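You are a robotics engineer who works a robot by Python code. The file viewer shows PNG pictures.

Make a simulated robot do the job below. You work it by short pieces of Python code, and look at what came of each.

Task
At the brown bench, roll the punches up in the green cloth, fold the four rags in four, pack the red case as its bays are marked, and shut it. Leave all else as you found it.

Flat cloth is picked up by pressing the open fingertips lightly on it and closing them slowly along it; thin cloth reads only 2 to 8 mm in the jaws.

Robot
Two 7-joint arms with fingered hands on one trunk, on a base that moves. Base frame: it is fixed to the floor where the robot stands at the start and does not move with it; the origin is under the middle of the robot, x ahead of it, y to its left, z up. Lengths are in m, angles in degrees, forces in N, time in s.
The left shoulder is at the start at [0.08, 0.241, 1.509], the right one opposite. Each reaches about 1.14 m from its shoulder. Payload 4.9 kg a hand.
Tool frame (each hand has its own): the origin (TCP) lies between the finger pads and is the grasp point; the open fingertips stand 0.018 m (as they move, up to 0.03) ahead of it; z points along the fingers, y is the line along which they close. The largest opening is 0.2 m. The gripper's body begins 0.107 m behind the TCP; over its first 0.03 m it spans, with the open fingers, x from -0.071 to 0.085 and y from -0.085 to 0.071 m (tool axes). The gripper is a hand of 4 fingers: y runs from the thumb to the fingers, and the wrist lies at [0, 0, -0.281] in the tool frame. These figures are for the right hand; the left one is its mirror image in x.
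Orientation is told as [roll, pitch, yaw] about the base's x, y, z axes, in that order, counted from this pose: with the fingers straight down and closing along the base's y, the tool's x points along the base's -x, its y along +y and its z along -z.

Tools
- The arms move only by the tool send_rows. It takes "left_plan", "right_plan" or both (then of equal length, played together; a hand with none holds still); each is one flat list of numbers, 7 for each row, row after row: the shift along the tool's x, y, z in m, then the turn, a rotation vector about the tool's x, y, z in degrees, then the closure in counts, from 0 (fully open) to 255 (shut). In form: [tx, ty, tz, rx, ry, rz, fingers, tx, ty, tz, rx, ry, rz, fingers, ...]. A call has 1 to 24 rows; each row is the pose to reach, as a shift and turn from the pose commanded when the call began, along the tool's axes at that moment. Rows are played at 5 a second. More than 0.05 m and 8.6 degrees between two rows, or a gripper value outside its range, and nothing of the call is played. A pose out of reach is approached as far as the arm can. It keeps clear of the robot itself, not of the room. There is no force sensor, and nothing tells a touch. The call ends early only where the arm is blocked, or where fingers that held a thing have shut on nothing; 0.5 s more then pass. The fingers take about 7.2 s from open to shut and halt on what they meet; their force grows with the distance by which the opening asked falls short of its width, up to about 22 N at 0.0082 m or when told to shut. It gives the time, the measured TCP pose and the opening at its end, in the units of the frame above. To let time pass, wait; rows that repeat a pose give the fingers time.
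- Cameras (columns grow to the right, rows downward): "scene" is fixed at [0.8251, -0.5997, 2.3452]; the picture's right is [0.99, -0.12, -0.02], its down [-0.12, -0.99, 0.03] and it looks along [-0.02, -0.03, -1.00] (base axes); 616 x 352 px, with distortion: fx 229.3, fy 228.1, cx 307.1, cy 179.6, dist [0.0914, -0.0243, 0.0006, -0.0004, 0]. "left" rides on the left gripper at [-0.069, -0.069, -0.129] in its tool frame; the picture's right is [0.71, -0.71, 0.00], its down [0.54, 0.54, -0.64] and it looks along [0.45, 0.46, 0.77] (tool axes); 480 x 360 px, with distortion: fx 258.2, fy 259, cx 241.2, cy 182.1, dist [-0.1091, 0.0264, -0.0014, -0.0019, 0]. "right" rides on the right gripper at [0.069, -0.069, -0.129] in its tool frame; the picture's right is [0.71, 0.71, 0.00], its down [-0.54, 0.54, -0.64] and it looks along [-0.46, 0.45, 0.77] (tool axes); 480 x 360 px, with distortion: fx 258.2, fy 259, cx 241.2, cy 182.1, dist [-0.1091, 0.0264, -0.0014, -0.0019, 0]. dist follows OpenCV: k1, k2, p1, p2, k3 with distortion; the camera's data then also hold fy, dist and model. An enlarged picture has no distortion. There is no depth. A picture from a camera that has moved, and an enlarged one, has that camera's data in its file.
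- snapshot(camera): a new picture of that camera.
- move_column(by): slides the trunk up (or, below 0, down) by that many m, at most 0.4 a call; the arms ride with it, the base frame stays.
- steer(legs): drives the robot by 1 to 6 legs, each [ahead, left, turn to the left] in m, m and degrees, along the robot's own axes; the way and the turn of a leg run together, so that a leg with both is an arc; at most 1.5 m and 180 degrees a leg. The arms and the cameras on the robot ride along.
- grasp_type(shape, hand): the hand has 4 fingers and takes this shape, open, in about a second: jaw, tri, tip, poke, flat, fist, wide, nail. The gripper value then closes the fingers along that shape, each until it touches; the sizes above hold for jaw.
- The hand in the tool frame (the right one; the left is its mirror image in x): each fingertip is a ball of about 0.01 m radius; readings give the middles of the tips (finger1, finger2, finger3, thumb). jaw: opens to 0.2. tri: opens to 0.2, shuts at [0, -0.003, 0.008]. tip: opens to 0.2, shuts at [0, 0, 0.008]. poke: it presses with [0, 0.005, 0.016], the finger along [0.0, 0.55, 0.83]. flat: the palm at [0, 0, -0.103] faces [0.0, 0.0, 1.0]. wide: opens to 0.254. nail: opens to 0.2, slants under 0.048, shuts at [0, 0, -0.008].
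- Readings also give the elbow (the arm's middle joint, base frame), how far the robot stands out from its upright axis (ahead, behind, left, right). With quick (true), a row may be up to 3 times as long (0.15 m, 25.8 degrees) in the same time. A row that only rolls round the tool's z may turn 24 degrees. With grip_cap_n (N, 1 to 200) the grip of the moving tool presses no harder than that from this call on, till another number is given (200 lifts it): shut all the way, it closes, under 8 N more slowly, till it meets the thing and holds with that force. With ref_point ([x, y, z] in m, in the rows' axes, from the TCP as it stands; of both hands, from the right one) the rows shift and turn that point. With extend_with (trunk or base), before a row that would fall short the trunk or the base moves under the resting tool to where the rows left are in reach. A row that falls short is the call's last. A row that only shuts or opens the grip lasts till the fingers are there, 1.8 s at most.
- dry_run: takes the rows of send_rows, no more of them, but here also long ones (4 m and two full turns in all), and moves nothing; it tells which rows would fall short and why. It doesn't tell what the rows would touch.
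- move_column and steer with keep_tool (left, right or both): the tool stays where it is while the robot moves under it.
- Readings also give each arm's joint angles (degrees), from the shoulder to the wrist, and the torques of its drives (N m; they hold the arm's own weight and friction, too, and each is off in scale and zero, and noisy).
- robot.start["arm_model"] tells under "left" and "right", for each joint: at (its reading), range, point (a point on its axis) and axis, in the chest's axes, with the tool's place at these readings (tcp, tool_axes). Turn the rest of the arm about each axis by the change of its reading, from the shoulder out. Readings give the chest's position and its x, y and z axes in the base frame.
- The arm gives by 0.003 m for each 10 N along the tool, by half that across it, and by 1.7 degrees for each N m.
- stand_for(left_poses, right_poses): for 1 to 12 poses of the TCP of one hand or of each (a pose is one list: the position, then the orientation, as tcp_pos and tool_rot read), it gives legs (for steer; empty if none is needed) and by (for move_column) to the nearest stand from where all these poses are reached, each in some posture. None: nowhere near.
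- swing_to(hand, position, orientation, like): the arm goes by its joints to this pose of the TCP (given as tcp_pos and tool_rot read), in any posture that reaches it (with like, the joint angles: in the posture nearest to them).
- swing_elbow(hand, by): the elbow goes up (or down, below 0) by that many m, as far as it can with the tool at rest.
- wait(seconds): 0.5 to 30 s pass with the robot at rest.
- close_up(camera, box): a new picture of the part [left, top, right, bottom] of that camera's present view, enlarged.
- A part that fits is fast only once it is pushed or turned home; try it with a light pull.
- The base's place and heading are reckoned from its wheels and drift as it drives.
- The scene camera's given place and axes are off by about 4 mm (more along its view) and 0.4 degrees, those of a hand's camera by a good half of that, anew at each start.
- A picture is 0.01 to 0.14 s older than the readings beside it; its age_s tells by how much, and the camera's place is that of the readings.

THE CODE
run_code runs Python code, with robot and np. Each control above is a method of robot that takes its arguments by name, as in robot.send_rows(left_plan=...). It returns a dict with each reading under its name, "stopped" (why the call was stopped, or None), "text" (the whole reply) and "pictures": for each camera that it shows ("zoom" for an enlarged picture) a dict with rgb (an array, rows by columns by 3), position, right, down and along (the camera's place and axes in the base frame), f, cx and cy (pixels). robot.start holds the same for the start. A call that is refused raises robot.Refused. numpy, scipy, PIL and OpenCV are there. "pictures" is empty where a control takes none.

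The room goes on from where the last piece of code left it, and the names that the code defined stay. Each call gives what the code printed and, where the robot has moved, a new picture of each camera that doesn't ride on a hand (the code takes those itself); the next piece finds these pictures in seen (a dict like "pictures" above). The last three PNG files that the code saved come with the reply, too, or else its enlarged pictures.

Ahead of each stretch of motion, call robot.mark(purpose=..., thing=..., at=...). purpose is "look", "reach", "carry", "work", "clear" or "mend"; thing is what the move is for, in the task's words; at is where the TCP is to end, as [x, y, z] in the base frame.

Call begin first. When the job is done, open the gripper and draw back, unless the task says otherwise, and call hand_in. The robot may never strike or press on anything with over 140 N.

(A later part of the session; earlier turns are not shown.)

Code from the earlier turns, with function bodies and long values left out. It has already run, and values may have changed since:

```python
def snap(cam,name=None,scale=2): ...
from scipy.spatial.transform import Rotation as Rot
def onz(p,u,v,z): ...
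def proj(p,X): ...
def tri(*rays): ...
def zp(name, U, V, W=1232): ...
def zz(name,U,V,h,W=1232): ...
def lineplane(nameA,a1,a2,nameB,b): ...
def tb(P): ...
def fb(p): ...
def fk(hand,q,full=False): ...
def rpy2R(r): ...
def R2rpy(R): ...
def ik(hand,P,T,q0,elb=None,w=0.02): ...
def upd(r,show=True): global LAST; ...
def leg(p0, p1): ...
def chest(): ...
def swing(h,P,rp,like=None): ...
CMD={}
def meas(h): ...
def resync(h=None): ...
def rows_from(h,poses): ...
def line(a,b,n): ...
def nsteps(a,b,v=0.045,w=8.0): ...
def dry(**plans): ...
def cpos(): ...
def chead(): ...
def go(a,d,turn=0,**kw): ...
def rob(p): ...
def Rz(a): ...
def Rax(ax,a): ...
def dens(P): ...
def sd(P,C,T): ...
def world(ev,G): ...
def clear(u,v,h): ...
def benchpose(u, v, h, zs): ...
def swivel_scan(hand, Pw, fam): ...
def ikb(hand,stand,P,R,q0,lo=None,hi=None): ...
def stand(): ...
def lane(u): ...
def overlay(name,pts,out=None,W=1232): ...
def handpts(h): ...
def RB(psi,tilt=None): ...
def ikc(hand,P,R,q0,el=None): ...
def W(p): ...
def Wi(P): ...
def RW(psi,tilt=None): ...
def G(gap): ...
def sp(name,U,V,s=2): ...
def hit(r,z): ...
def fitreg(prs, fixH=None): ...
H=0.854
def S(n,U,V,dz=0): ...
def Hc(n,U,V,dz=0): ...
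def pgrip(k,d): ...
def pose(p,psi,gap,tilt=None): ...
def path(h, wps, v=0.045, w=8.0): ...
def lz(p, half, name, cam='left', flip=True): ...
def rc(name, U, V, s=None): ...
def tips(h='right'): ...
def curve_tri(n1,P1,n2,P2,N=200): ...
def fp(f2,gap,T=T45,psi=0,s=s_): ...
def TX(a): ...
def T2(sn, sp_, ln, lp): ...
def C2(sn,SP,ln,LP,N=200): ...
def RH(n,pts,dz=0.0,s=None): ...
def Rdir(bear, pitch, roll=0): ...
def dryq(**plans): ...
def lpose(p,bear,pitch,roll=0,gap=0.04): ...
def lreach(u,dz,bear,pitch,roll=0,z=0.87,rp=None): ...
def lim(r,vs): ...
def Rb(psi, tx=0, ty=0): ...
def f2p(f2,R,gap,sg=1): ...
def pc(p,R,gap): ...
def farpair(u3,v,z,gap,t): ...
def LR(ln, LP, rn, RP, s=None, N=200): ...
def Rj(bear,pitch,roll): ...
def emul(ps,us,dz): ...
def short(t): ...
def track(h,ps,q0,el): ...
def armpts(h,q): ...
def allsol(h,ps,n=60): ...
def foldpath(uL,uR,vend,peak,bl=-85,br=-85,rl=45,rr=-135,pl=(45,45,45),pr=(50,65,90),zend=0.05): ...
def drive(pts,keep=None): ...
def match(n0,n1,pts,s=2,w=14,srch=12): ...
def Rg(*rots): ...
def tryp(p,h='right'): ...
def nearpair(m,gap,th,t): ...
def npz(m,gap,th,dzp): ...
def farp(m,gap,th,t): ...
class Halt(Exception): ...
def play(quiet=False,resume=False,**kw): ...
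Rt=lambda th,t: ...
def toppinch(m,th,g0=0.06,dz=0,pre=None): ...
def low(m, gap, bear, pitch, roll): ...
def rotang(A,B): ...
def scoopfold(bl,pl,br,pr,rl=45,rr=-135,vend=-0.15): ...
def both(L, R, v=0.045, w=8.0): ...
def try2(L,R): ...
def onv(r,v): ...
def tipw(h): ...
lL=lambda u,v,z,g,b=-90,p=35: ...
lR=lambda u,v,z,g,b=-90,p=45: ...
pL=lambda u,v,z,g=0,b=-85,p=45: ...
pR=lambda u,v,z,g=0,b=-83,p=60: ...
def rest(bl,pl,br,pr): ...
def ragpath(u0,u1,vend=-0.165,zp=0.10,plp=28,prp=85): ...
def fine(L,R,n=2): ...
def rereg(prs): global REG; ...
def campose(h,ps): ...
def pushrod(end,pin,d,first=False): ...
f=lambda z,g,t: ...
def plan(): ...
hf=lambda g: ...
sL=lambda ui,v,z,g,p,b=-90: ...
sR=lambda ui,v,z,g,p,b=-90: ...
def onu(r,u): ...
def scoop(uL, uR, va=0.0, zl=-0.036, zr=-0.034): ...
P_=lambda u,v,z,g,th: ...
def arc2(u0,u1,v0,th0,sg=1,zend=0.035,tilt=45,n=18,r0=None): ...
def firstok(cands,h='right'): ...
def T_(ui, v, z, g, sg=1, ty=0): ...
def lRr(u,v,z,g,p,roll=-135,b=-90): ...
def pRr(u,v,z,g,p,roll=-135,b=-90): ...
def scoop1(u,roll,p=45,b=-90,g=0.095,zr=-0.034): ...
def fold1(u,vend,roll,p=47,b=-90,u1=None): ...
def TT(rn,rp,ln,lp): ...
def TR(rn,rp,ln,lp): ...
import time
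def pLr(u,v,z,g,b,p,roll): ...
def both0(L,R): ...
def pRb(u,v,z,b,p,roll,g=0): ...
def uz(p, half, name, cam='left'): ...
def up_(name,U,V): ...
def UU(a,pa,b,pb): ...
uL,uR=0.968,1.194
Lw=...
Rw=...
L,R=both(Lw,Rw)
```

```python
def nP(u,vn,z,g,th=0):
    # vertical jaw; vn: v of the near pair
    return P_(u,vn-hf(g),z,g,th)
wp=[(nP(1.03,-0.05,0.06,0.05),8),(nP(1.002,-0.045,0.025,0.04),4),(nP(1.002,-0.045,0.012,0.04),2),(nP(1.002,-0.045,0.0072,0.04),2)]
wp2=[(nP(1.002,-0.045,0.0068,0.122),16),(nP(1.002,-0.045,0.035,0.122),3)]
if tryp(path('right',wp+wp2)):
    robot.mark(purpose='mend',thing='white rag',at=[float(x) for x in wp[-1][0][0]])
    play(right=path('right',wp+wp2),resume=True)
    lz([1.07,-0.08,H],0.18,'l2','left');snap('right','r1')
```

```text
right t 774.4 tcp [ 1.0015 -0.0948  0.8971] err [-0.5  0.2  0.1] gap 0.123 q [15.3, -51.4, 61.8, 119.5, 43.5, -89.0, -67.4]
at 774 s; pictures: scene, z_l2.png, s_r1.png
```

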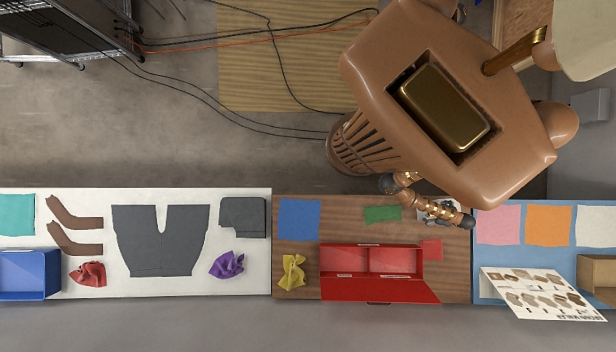

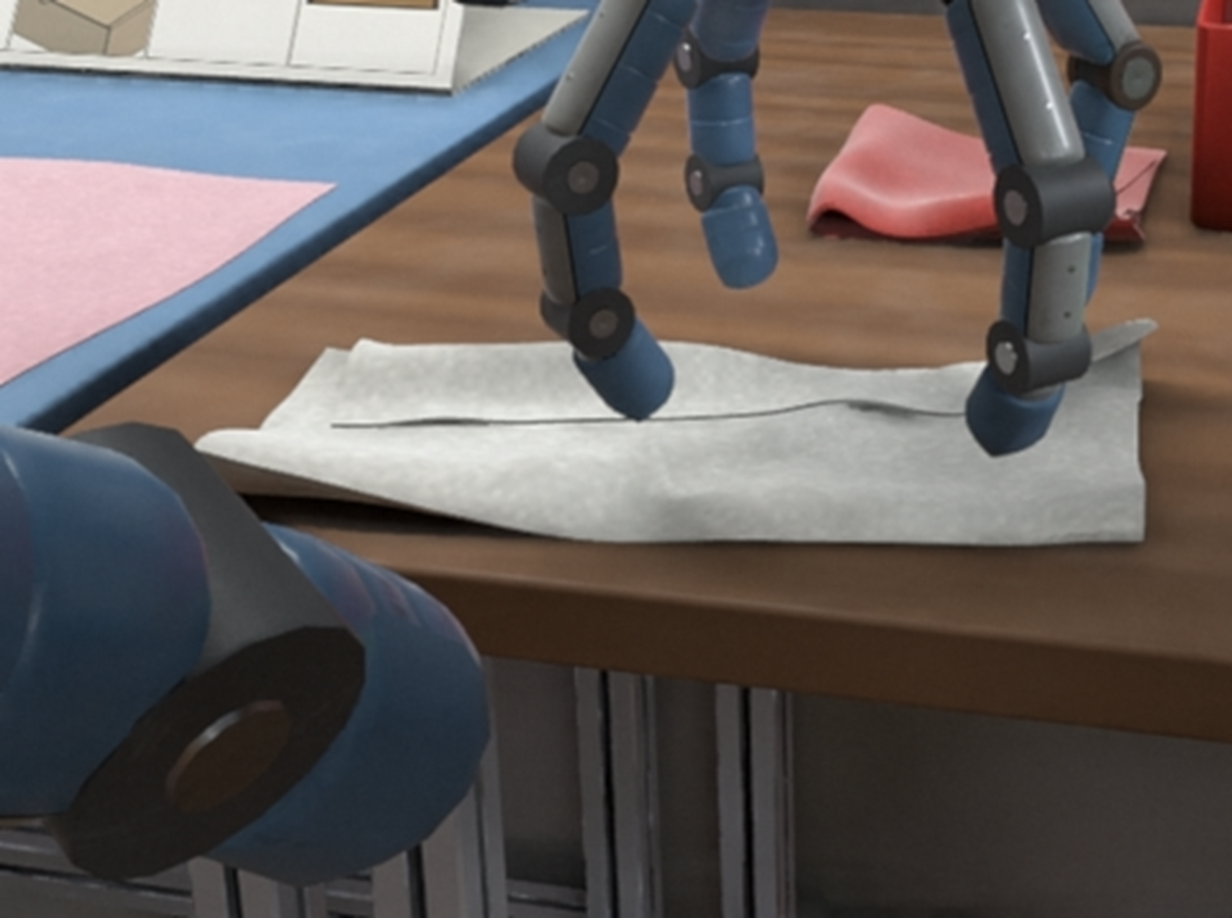

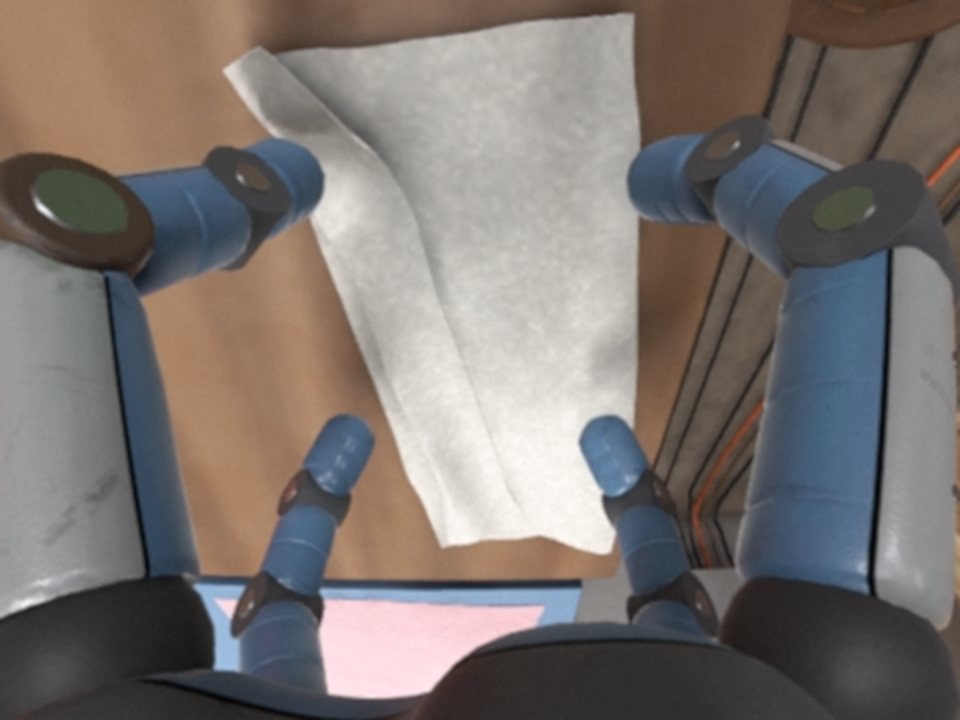

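```python
lz([0.95,-0.135,H+0.015],0.05,'lw','left');lz([0.96,-0.125,H+0.015],0.06,'rw','right',flip=False)
RH('r1',[(443,546),(525,515,0.004),(612,552,0.005),(633,14,0.005)],s=2)
```

```text
(443, 546) [ 1.1939 -0.1184]
(525, 515, 0.004) [ 1.1535 -0.0696]
(612, 552, 0.005) [ 1.1938 -0.0126]
(633, 14, 0.005) [ 0.9144 -0.0524]
at 774 s; pictures: z_lw.png, z_rw.png
```

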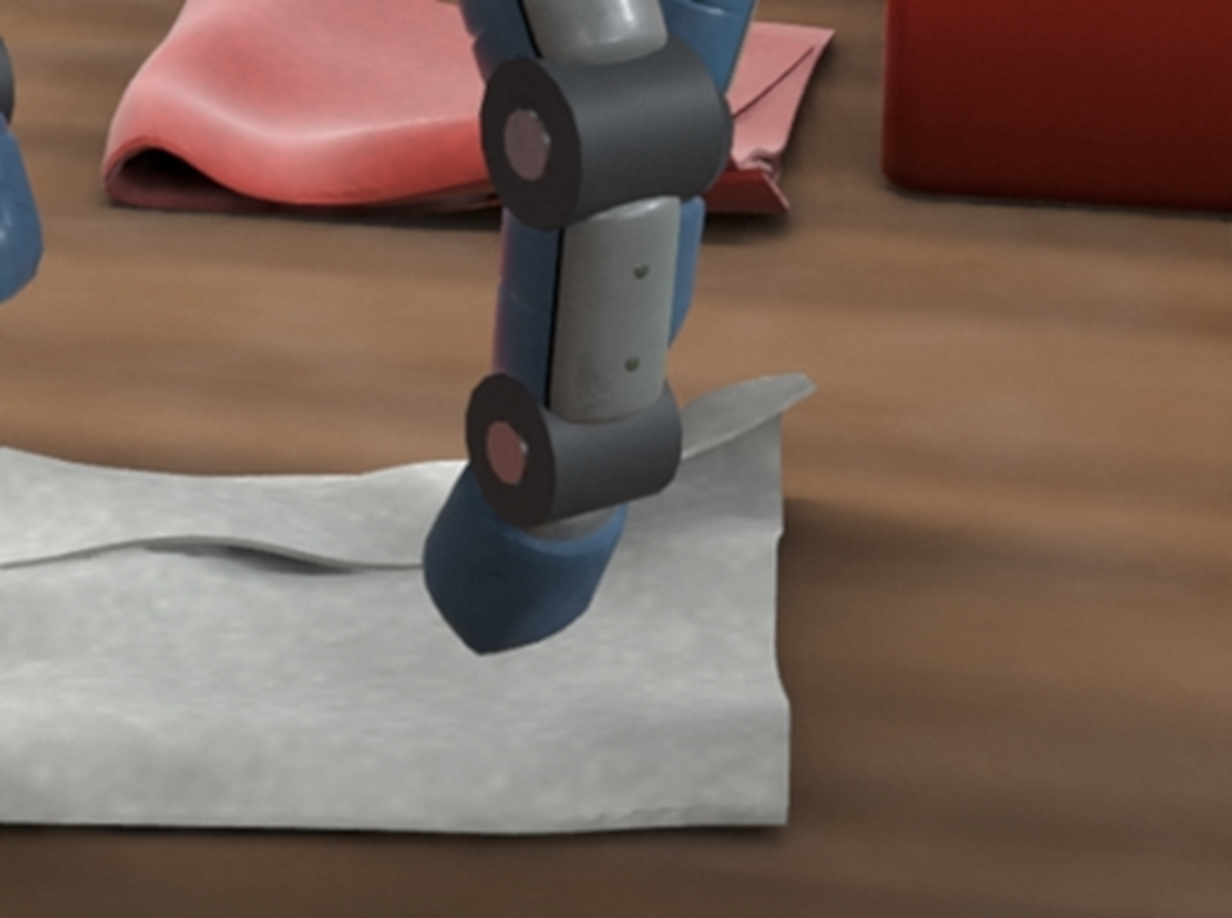

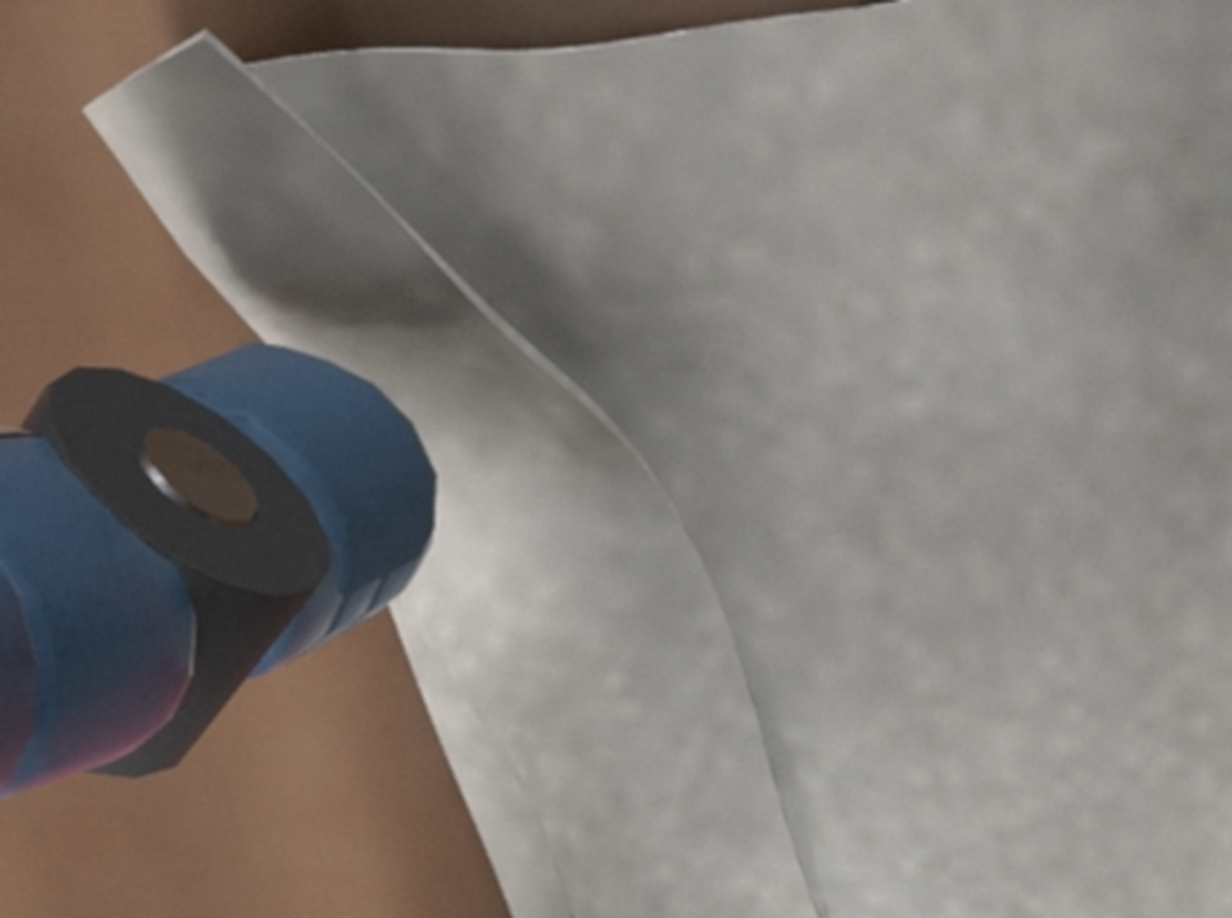

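```python
TT('rw',(207,31),'lw',(816,388));TT('rw',(83,109),'lw',(803,376))
p=firstok([[(P_(0.985,-0.12,0.07,0.1,0),2),(P_(0.935,-0.16,0.075,0.06,-20),7)]])
if p:
    play(right=p,resume=True)
    lz([0.94,-0.15,H+0.015],0.05,'lw','left');lz([0.935,-0.15,H+0.015],0.06,'rw','right',flip=False);lz([1.0,-0.12,H],0.2,'a1','scene')
```

```text
[ 0.9199 -0.152   0.0212] 0.0005
[ 0.9243 -0.1649  0.0181] 0.0019
cand 0 9
right t 776.9 tcp [ 0.9341 -0.1601  0.9372] err [-0.9 -0.   0.2] gap 0.0621 q [14.0, -63.4, 66.3, 116.1, 55.7, -82.8, -51.8]
at 777 s; pictures: scene, z_lw.png, z_rw.png, z_a1.png
```

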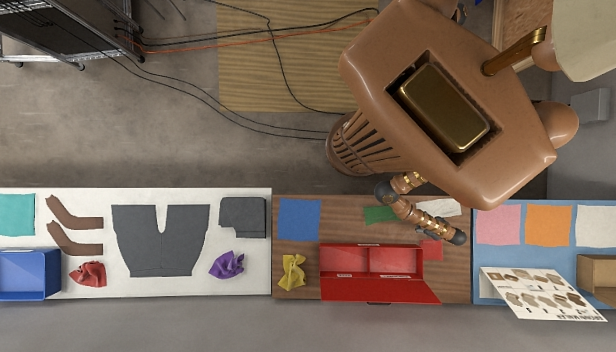

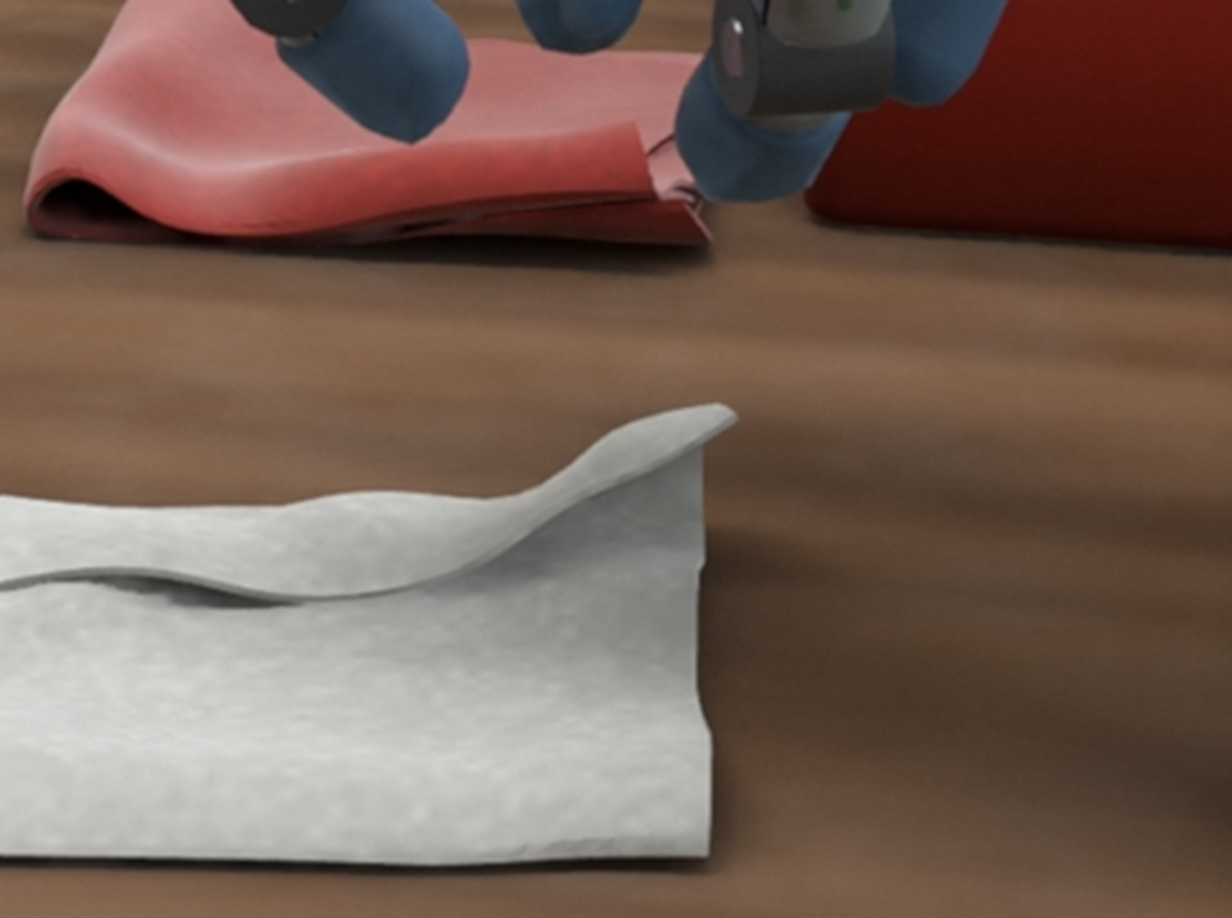

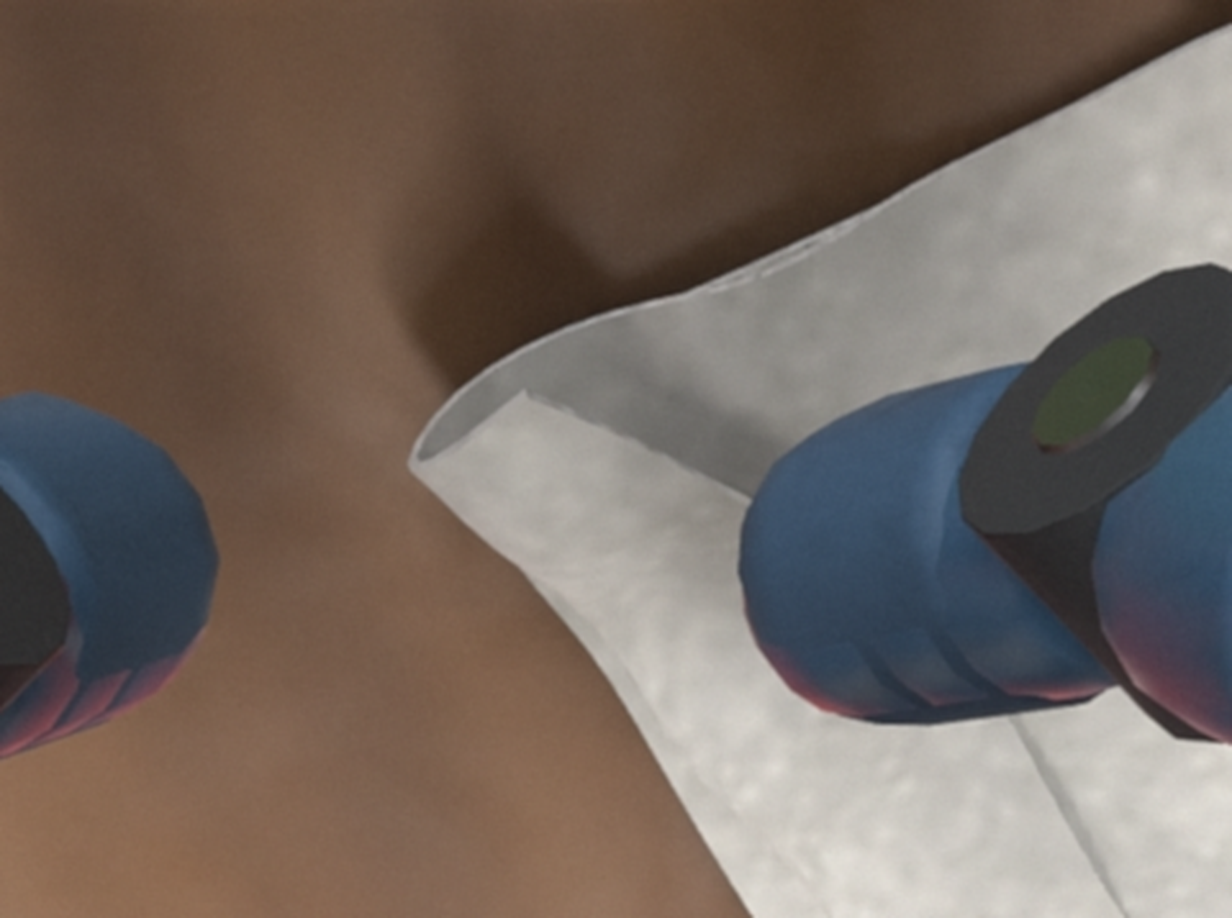

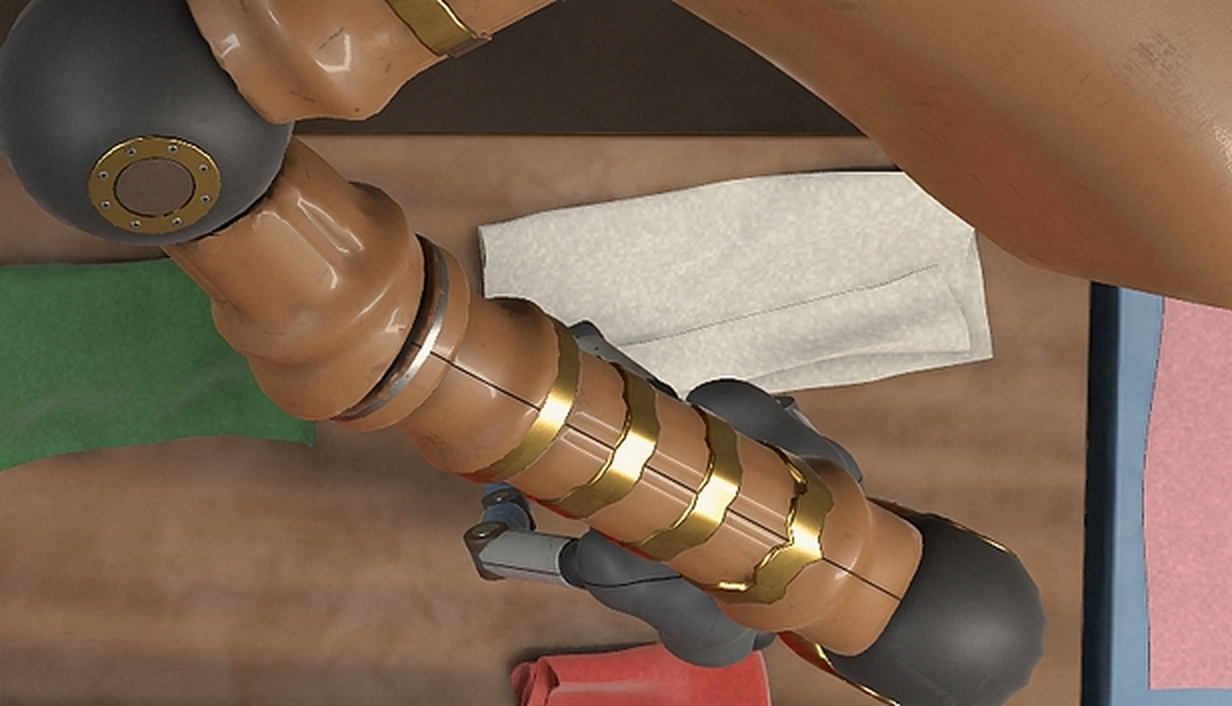

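```python
print('lip');LR('lw',[(737,418),(680,448),(600,487),(520,543),(460,574),(400,590),(300,600)],'rw',[(527,392),(600,425),(680,463),(750,497),(1015,720)])
print('fold');LR('lw',[(725,404),(690,406),(620,428),(540,482),(490,499),(380,492),(290,505)],'rw',[(411,465),(470,525),(525,572),(600,640),(680,790)])
print('side');LR('lw',[(706,430),(702,470),(703,560),(697,640),(698,700)],'rw',[(440,412),(520,352),(620,312),(700,288),(850,215)])
```

```text
lip
(527, 392) [ 0.9207 -0.1525  0.0203] 0.0 [731. 421.]
(600, 425) [ 0.9271 -0.1474  0.0179] 0.0 [686. 445.]
(680, 463) [ 0.9347 -0.1416  0.0152] 0.0 [631. 472.]
(750, 497) [ 0.9425 -0.1364  0.0113] 0.0 [575. 504.]
(1015, 720) [ 0.9822 -0.1161  0.0018] 0.0014 [300. 600.]
fold
(411, 465) [ 0.925  -0.1658  0.0175] 0.0 [711. 405.]
(470, 525) [ 0.9337 -0.1631  0.0157] 0.0001 [653. 418.]
(525, 572) [ 0.9425 -0.1604  0.0115] 0.0 [595. 445.]
(600, 640) [ 0.9576 -0.157   0.0027] 0.0 [496. 497.]
(680, 790) [ 0.98   -0.1546  0.0018] 0.0 [354. 496.]
side
(440, 412) [ 0.9258 -0.1634  0.0057] 0.0 [702. 480.]
(520, 352) [ 0.9246 -0.1544  0.0006] 0.0 [703. 533.]
(620, 312) [ 0.9236 -0.1435  0.0022] 0.0 [703. 552.]
(700, 288) [ 0.9228 -0.1353  0.0049] 0.0 [703. 558.]
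(850, 215) [ 0.9218 -0.1198  0.0028] 0.0 [699. 613.]
at 777 s; pictures: none, as the robot has not moved
```

```python
a_=np.array([0.906,0.423]);n_=np.array([-0.423,0.906]);c1=np.array([0.932,-0.158]);c0=c1+0.0052*n_-0.0143*a_
R0_=CMD['right']
rot=[P_(0.934+(c0[0]-0.934)*s,-0.16+(c0[1]+0.16)*s,0.075-0.025*s,0.06-0.016*s,-20-135*s) for s in np.linspace(0,1,18)[1:]]
p=rot+line(rot[-1],P_(*c0,0.018,0.044,-155),3);p+=line(p[-1],P_(*c0,0.0095,0.044,-155),2)
if tryp(p):
    play(right=p,resume=True);print(tipw('right'))
    lz([0.935,-0.15,H+0.015],0.05,'lw','left');lz([0.93,-0.155,H+0.012],0.06,'rw','right',flip=False)
```

```text
right t 781.6 tcp [ 0.9169 -0.1594  0.8713] err [ 0.  -0.1 -0.2] gap 0.0456 q [13.7, -63.5, 59.5, 109.8, 53.0, -73.8, 82.0]
[[ 0.9471 -0.1708  0.0085]
 [ 0.9061 -0.1896  0.0097]
 [ 0.8867 -0.149   0.0096]
 [ 0.928  -0.1297  0.0096]]
at 782 s; pictures: scene, z_lw.png, z_rw.png
```

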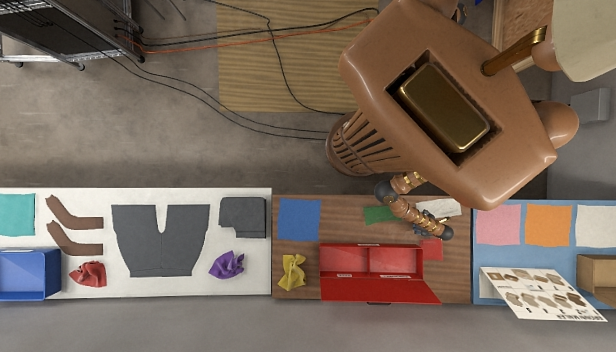

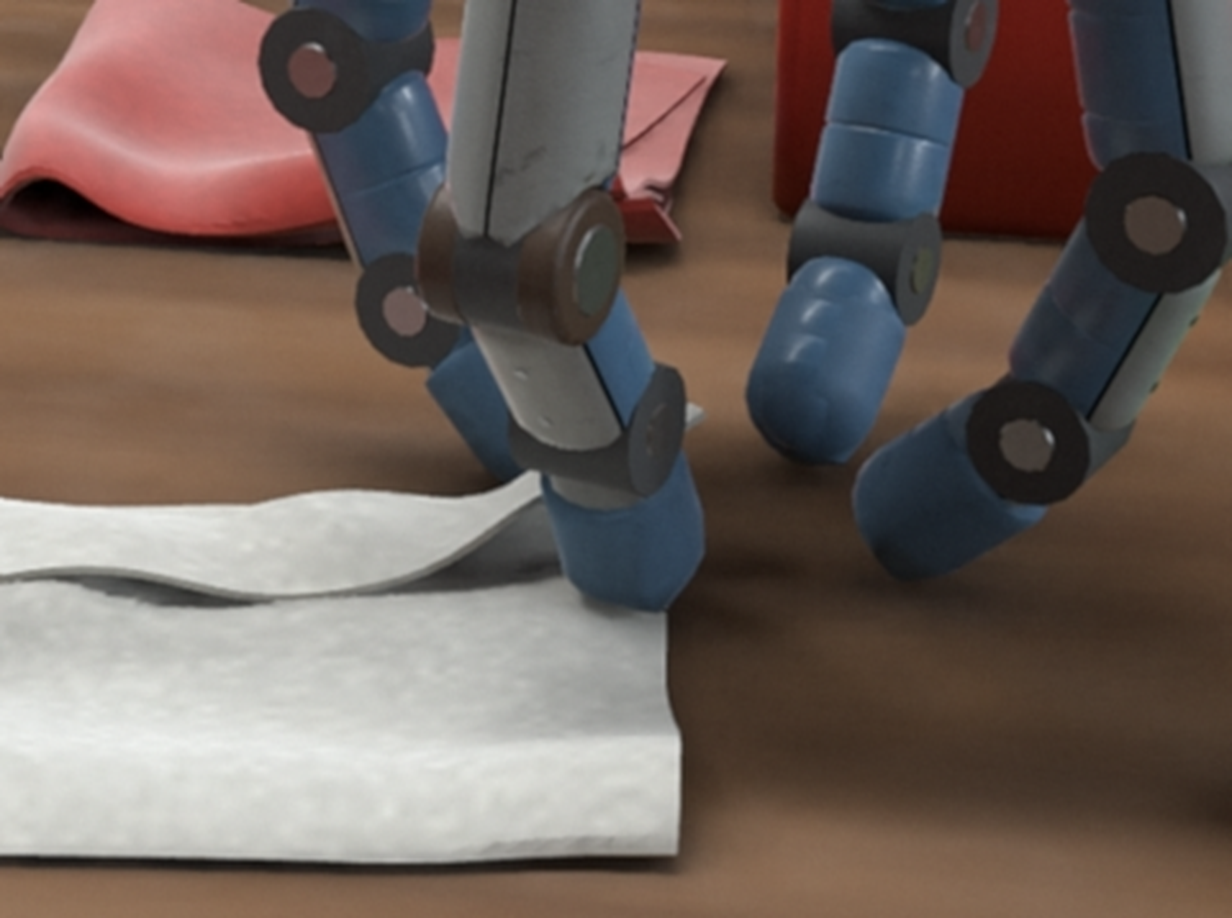

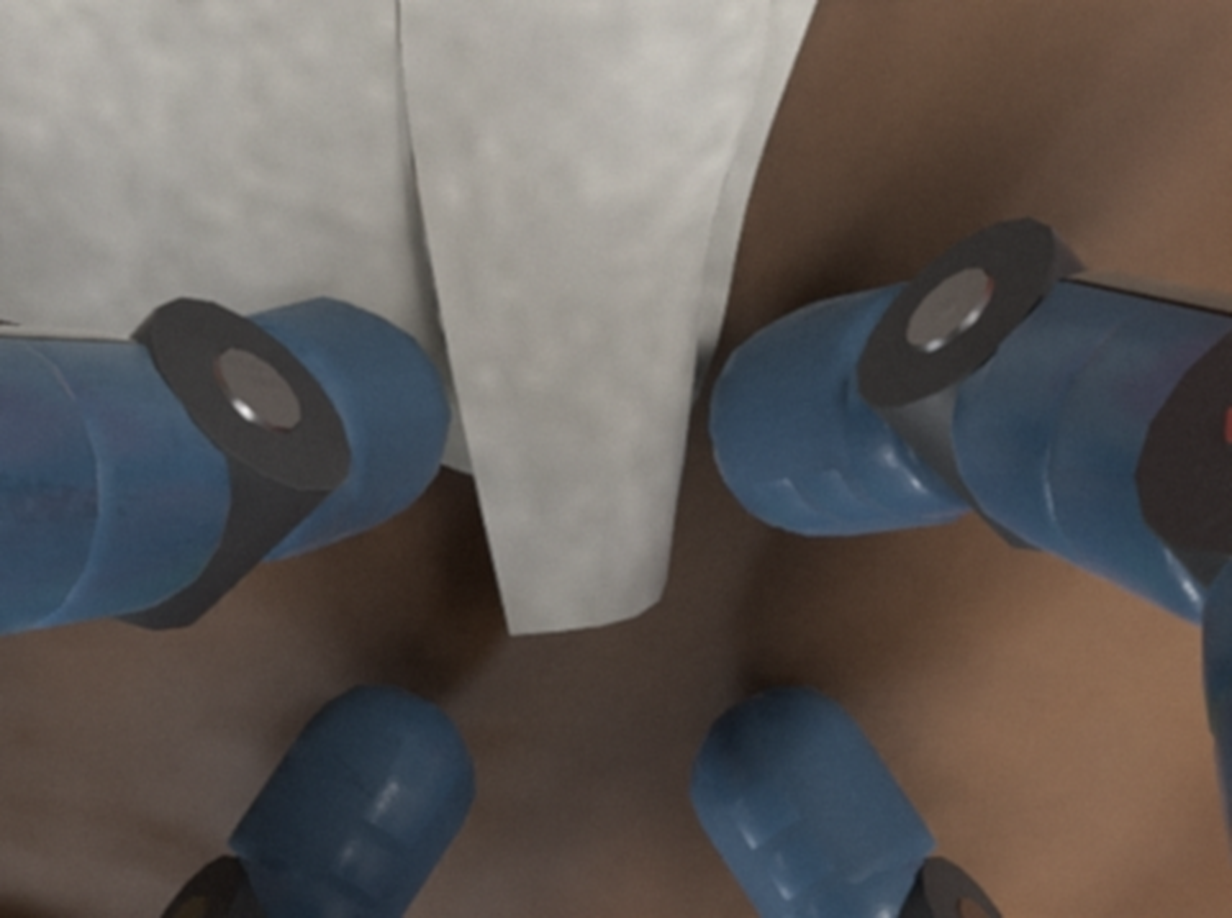

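```python
cm=c0+0.6*(c1-c0)
p=path('right',[(P_(*cm,0.0098,0.018,-155),7),(P_(*c1,0.0075,0.0,-155),6)])
play(right=p,resume=True,grip_cap_n=14);print(tipw('right'))
play(right=path('right',[(P_(c1[0]+0.004,c1[1]+0.008,0.055,0,-155),4)]),resume=True)
lz([0.95,-0.15,H+0.03],0.05,'lw','left');lz([0.936,-0.15,H+0.045],0.06,'rw','right',flip=False)
```

```text
right t 784.7 tcp [ 0.932  -0.1579  0.8695] err [0.  0.1 0. ] gap 0.0234 q [13.9, -60.0, 61.3, 109.7, 51.0, -77.0, 81.4]
[[ 0.9429 -0.163   0.0125]
 [ 0.9285 -0.168   0.0128]
 [ 0.9224 -0.1543  0.015 ]
 [ 0.9358 -0.1451  0.0113]]
right t 786.1 tcp [ 0.9357 -0.1501  0.9168] err [-0.3 -0.  -0.2] gap 0.0234 q [13.7, -64.1, 62.8, 115.8, 54.2, -79.5, 85.1]
at 786 s; pictures: scene, z_lw.png, z_rw.png
```

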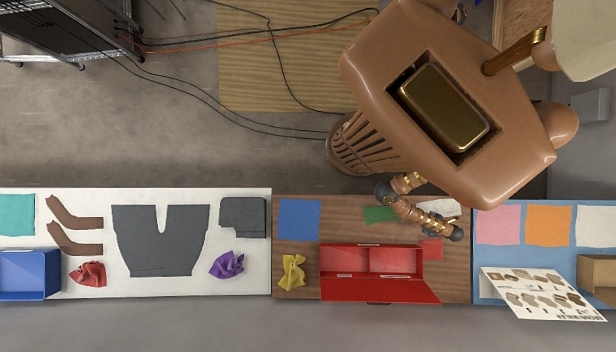

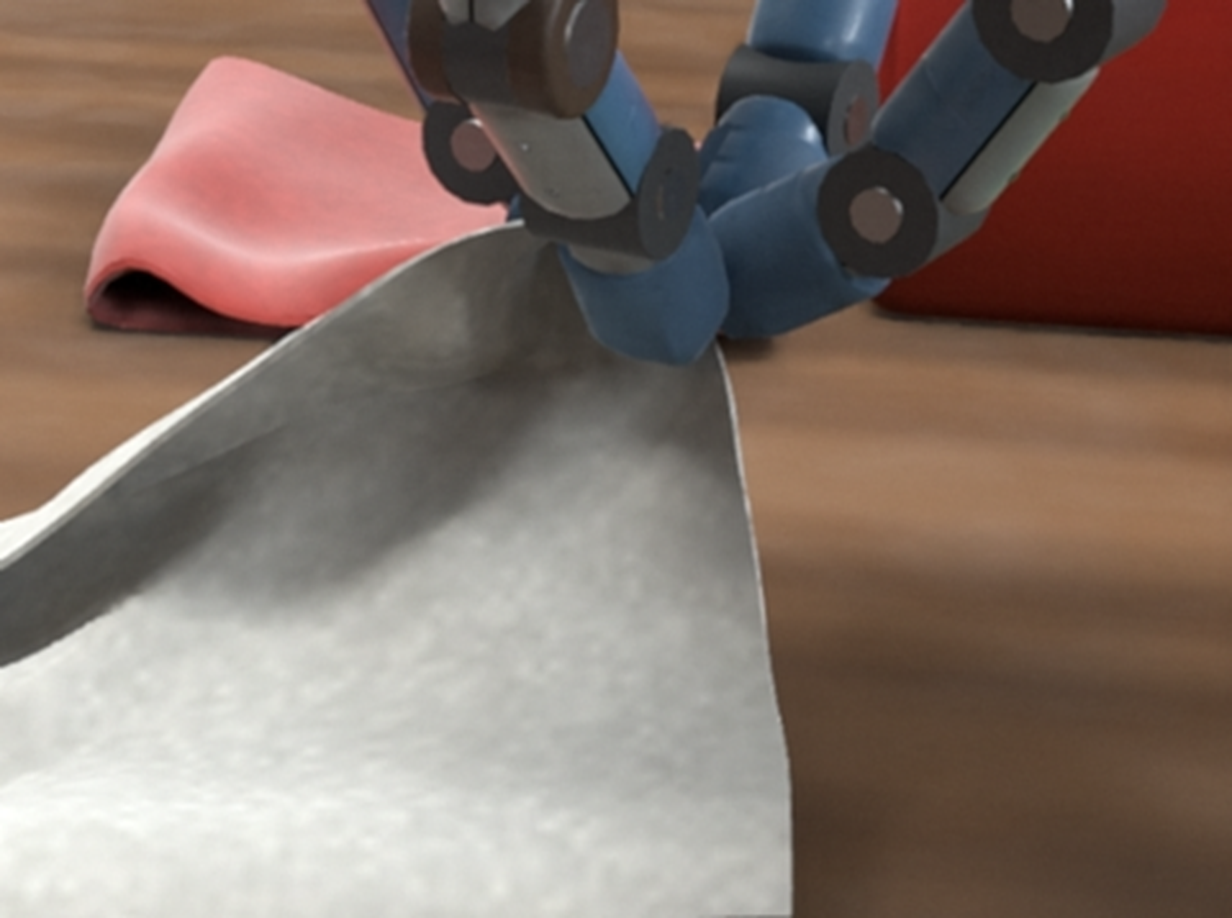

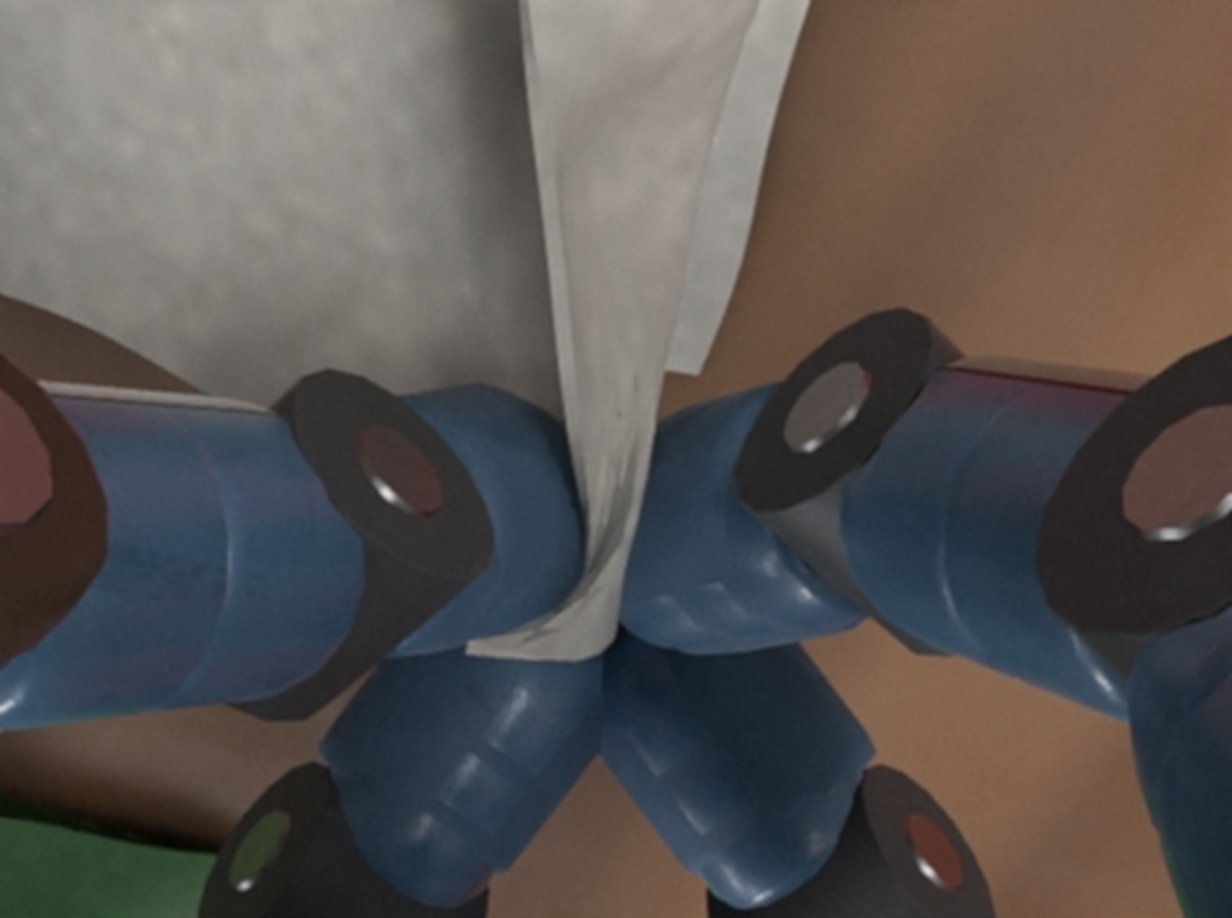

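```python
Rw=[(pRb(0.98,-0.15,0.15,-88,80,5),5),(pRb(1.02,-0.18,0.28,-88,66,-25),6),(pRb(1.04,-0.2,0.37,-88,55,-45),5),(pRb(1.04,-0.2,0.37,-88,55,-45),4)]
Lw=[pLr(0.915,0.24,0.19,0.09,-78,50,55),pLr(0.93,0.17,0.19,0.08,-75,35,90),pLr(0.96,0.08,0.18,0.07,-70,20,122),pLr(0.985,0.02,0.17,0.06,-68,15,135)]
L,R=both(Lw,Rw)
if try2(L,R):
    play(left=L,right=R,resume=True);time.sleep(3)
else:print(np.degrees(Rot.from_matrix(Rw[0][0][1].T@CMD['right'][1]).magnitude()))
```

```text
left t 791.1 tcp [0.9817 0.0277 1.0268] err [-0.3  0.5  0.7] gap 0.0594 q [-22.9, 40.9, -108.6, 100.4, -23.0, -24.7, -69.7]
right t 791.1 tcp [ 1.0388 -0.1954  1.2304] err [-1.   0.2 -0.2] gap 0.0228 q [0.2, -61.4, 93.2, 145.5, 37.0, -111.3, 32.0]
at 791 s; pictures: scene
```

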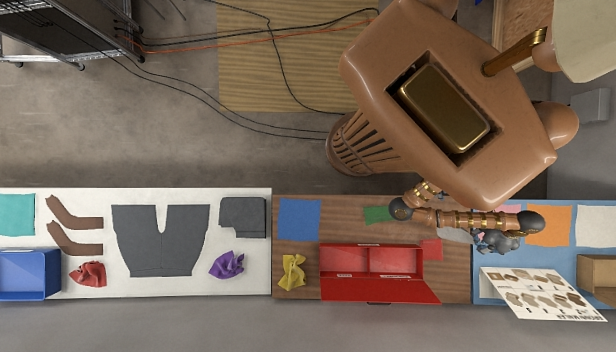

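```python
time.sleep(3);snap('right','r1');snap('left','l1');uz([1.04,-0.16,H+0.17],0.15,'u1');
```

```text
at 793 s; pictures: s_r1.png, s_l1.png, z_u1.png
```

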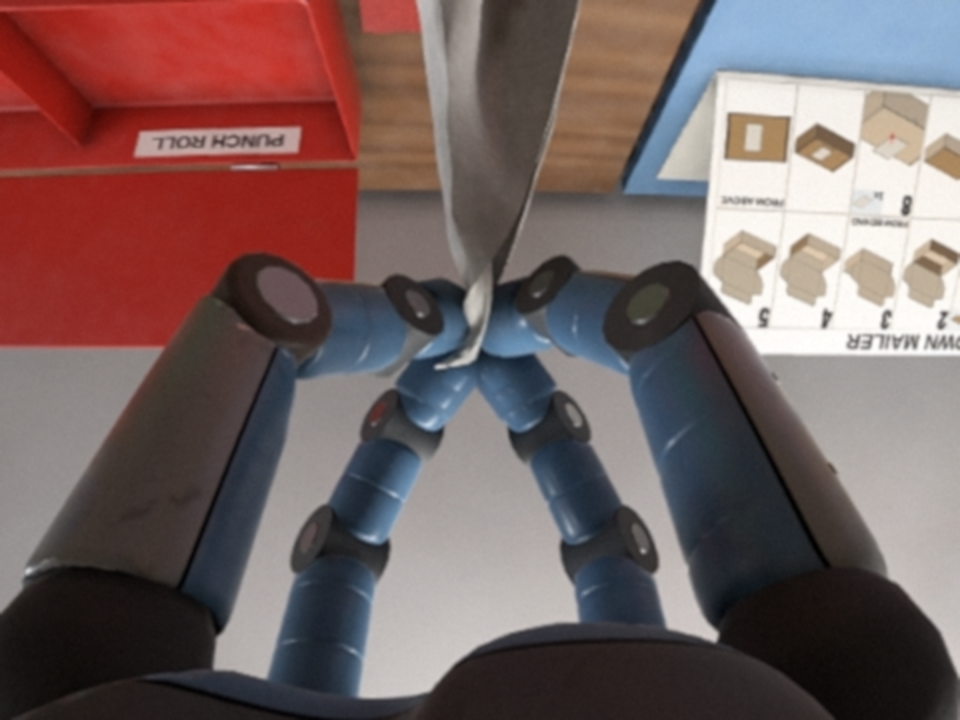

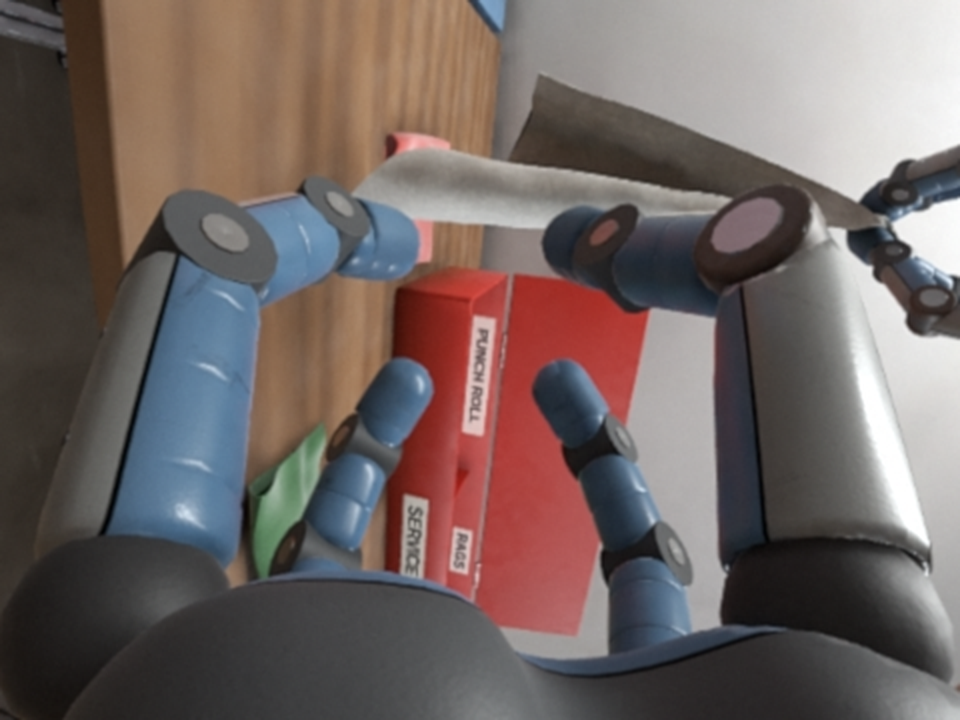

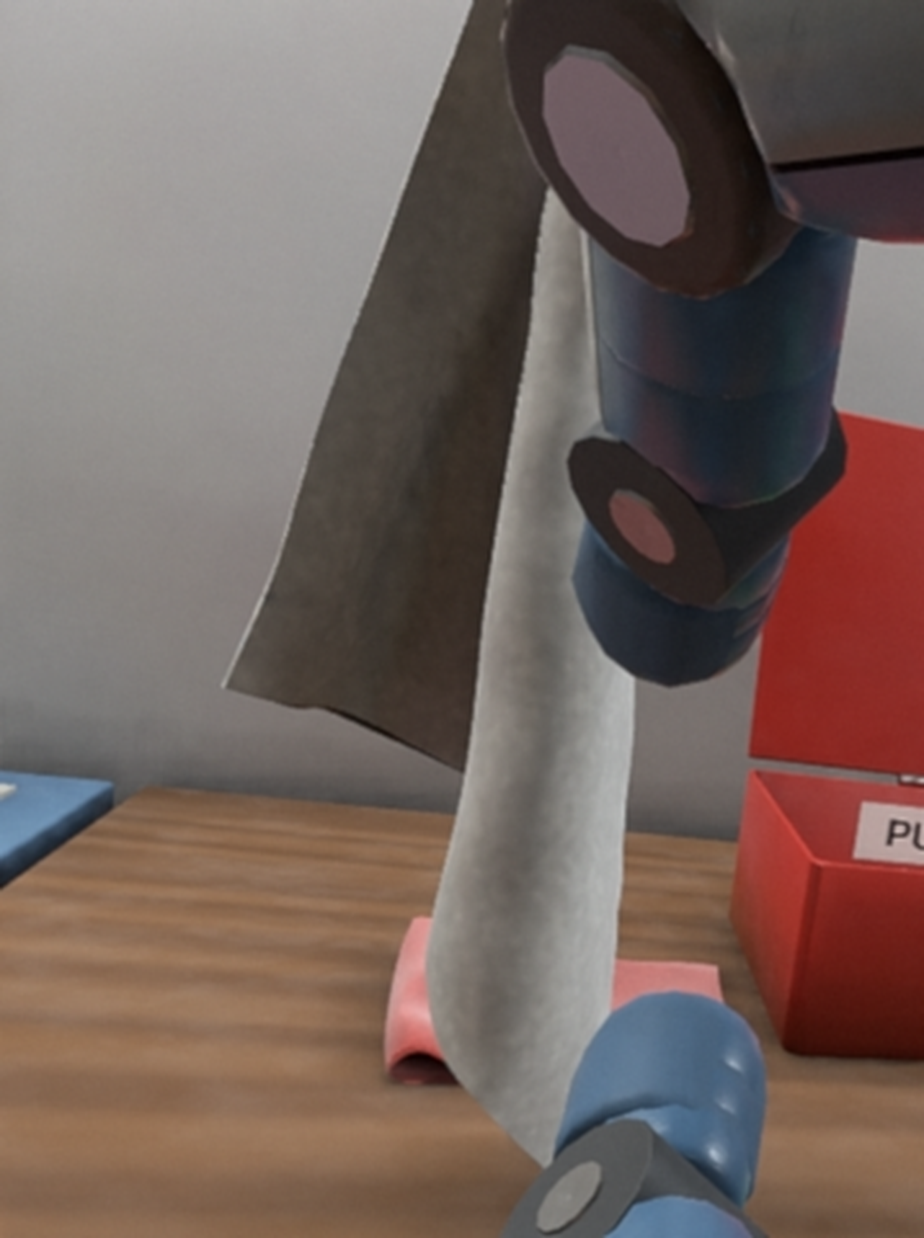

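```python
lz([1.04,-0.2,H+0.17],0.13,'a1','scene');lz([1.03,-0.2,H+0.26],0.12,'r2','right',flip=True);
```

```text
at 793 s; pictures: z_a1.png, z_r2.png
```

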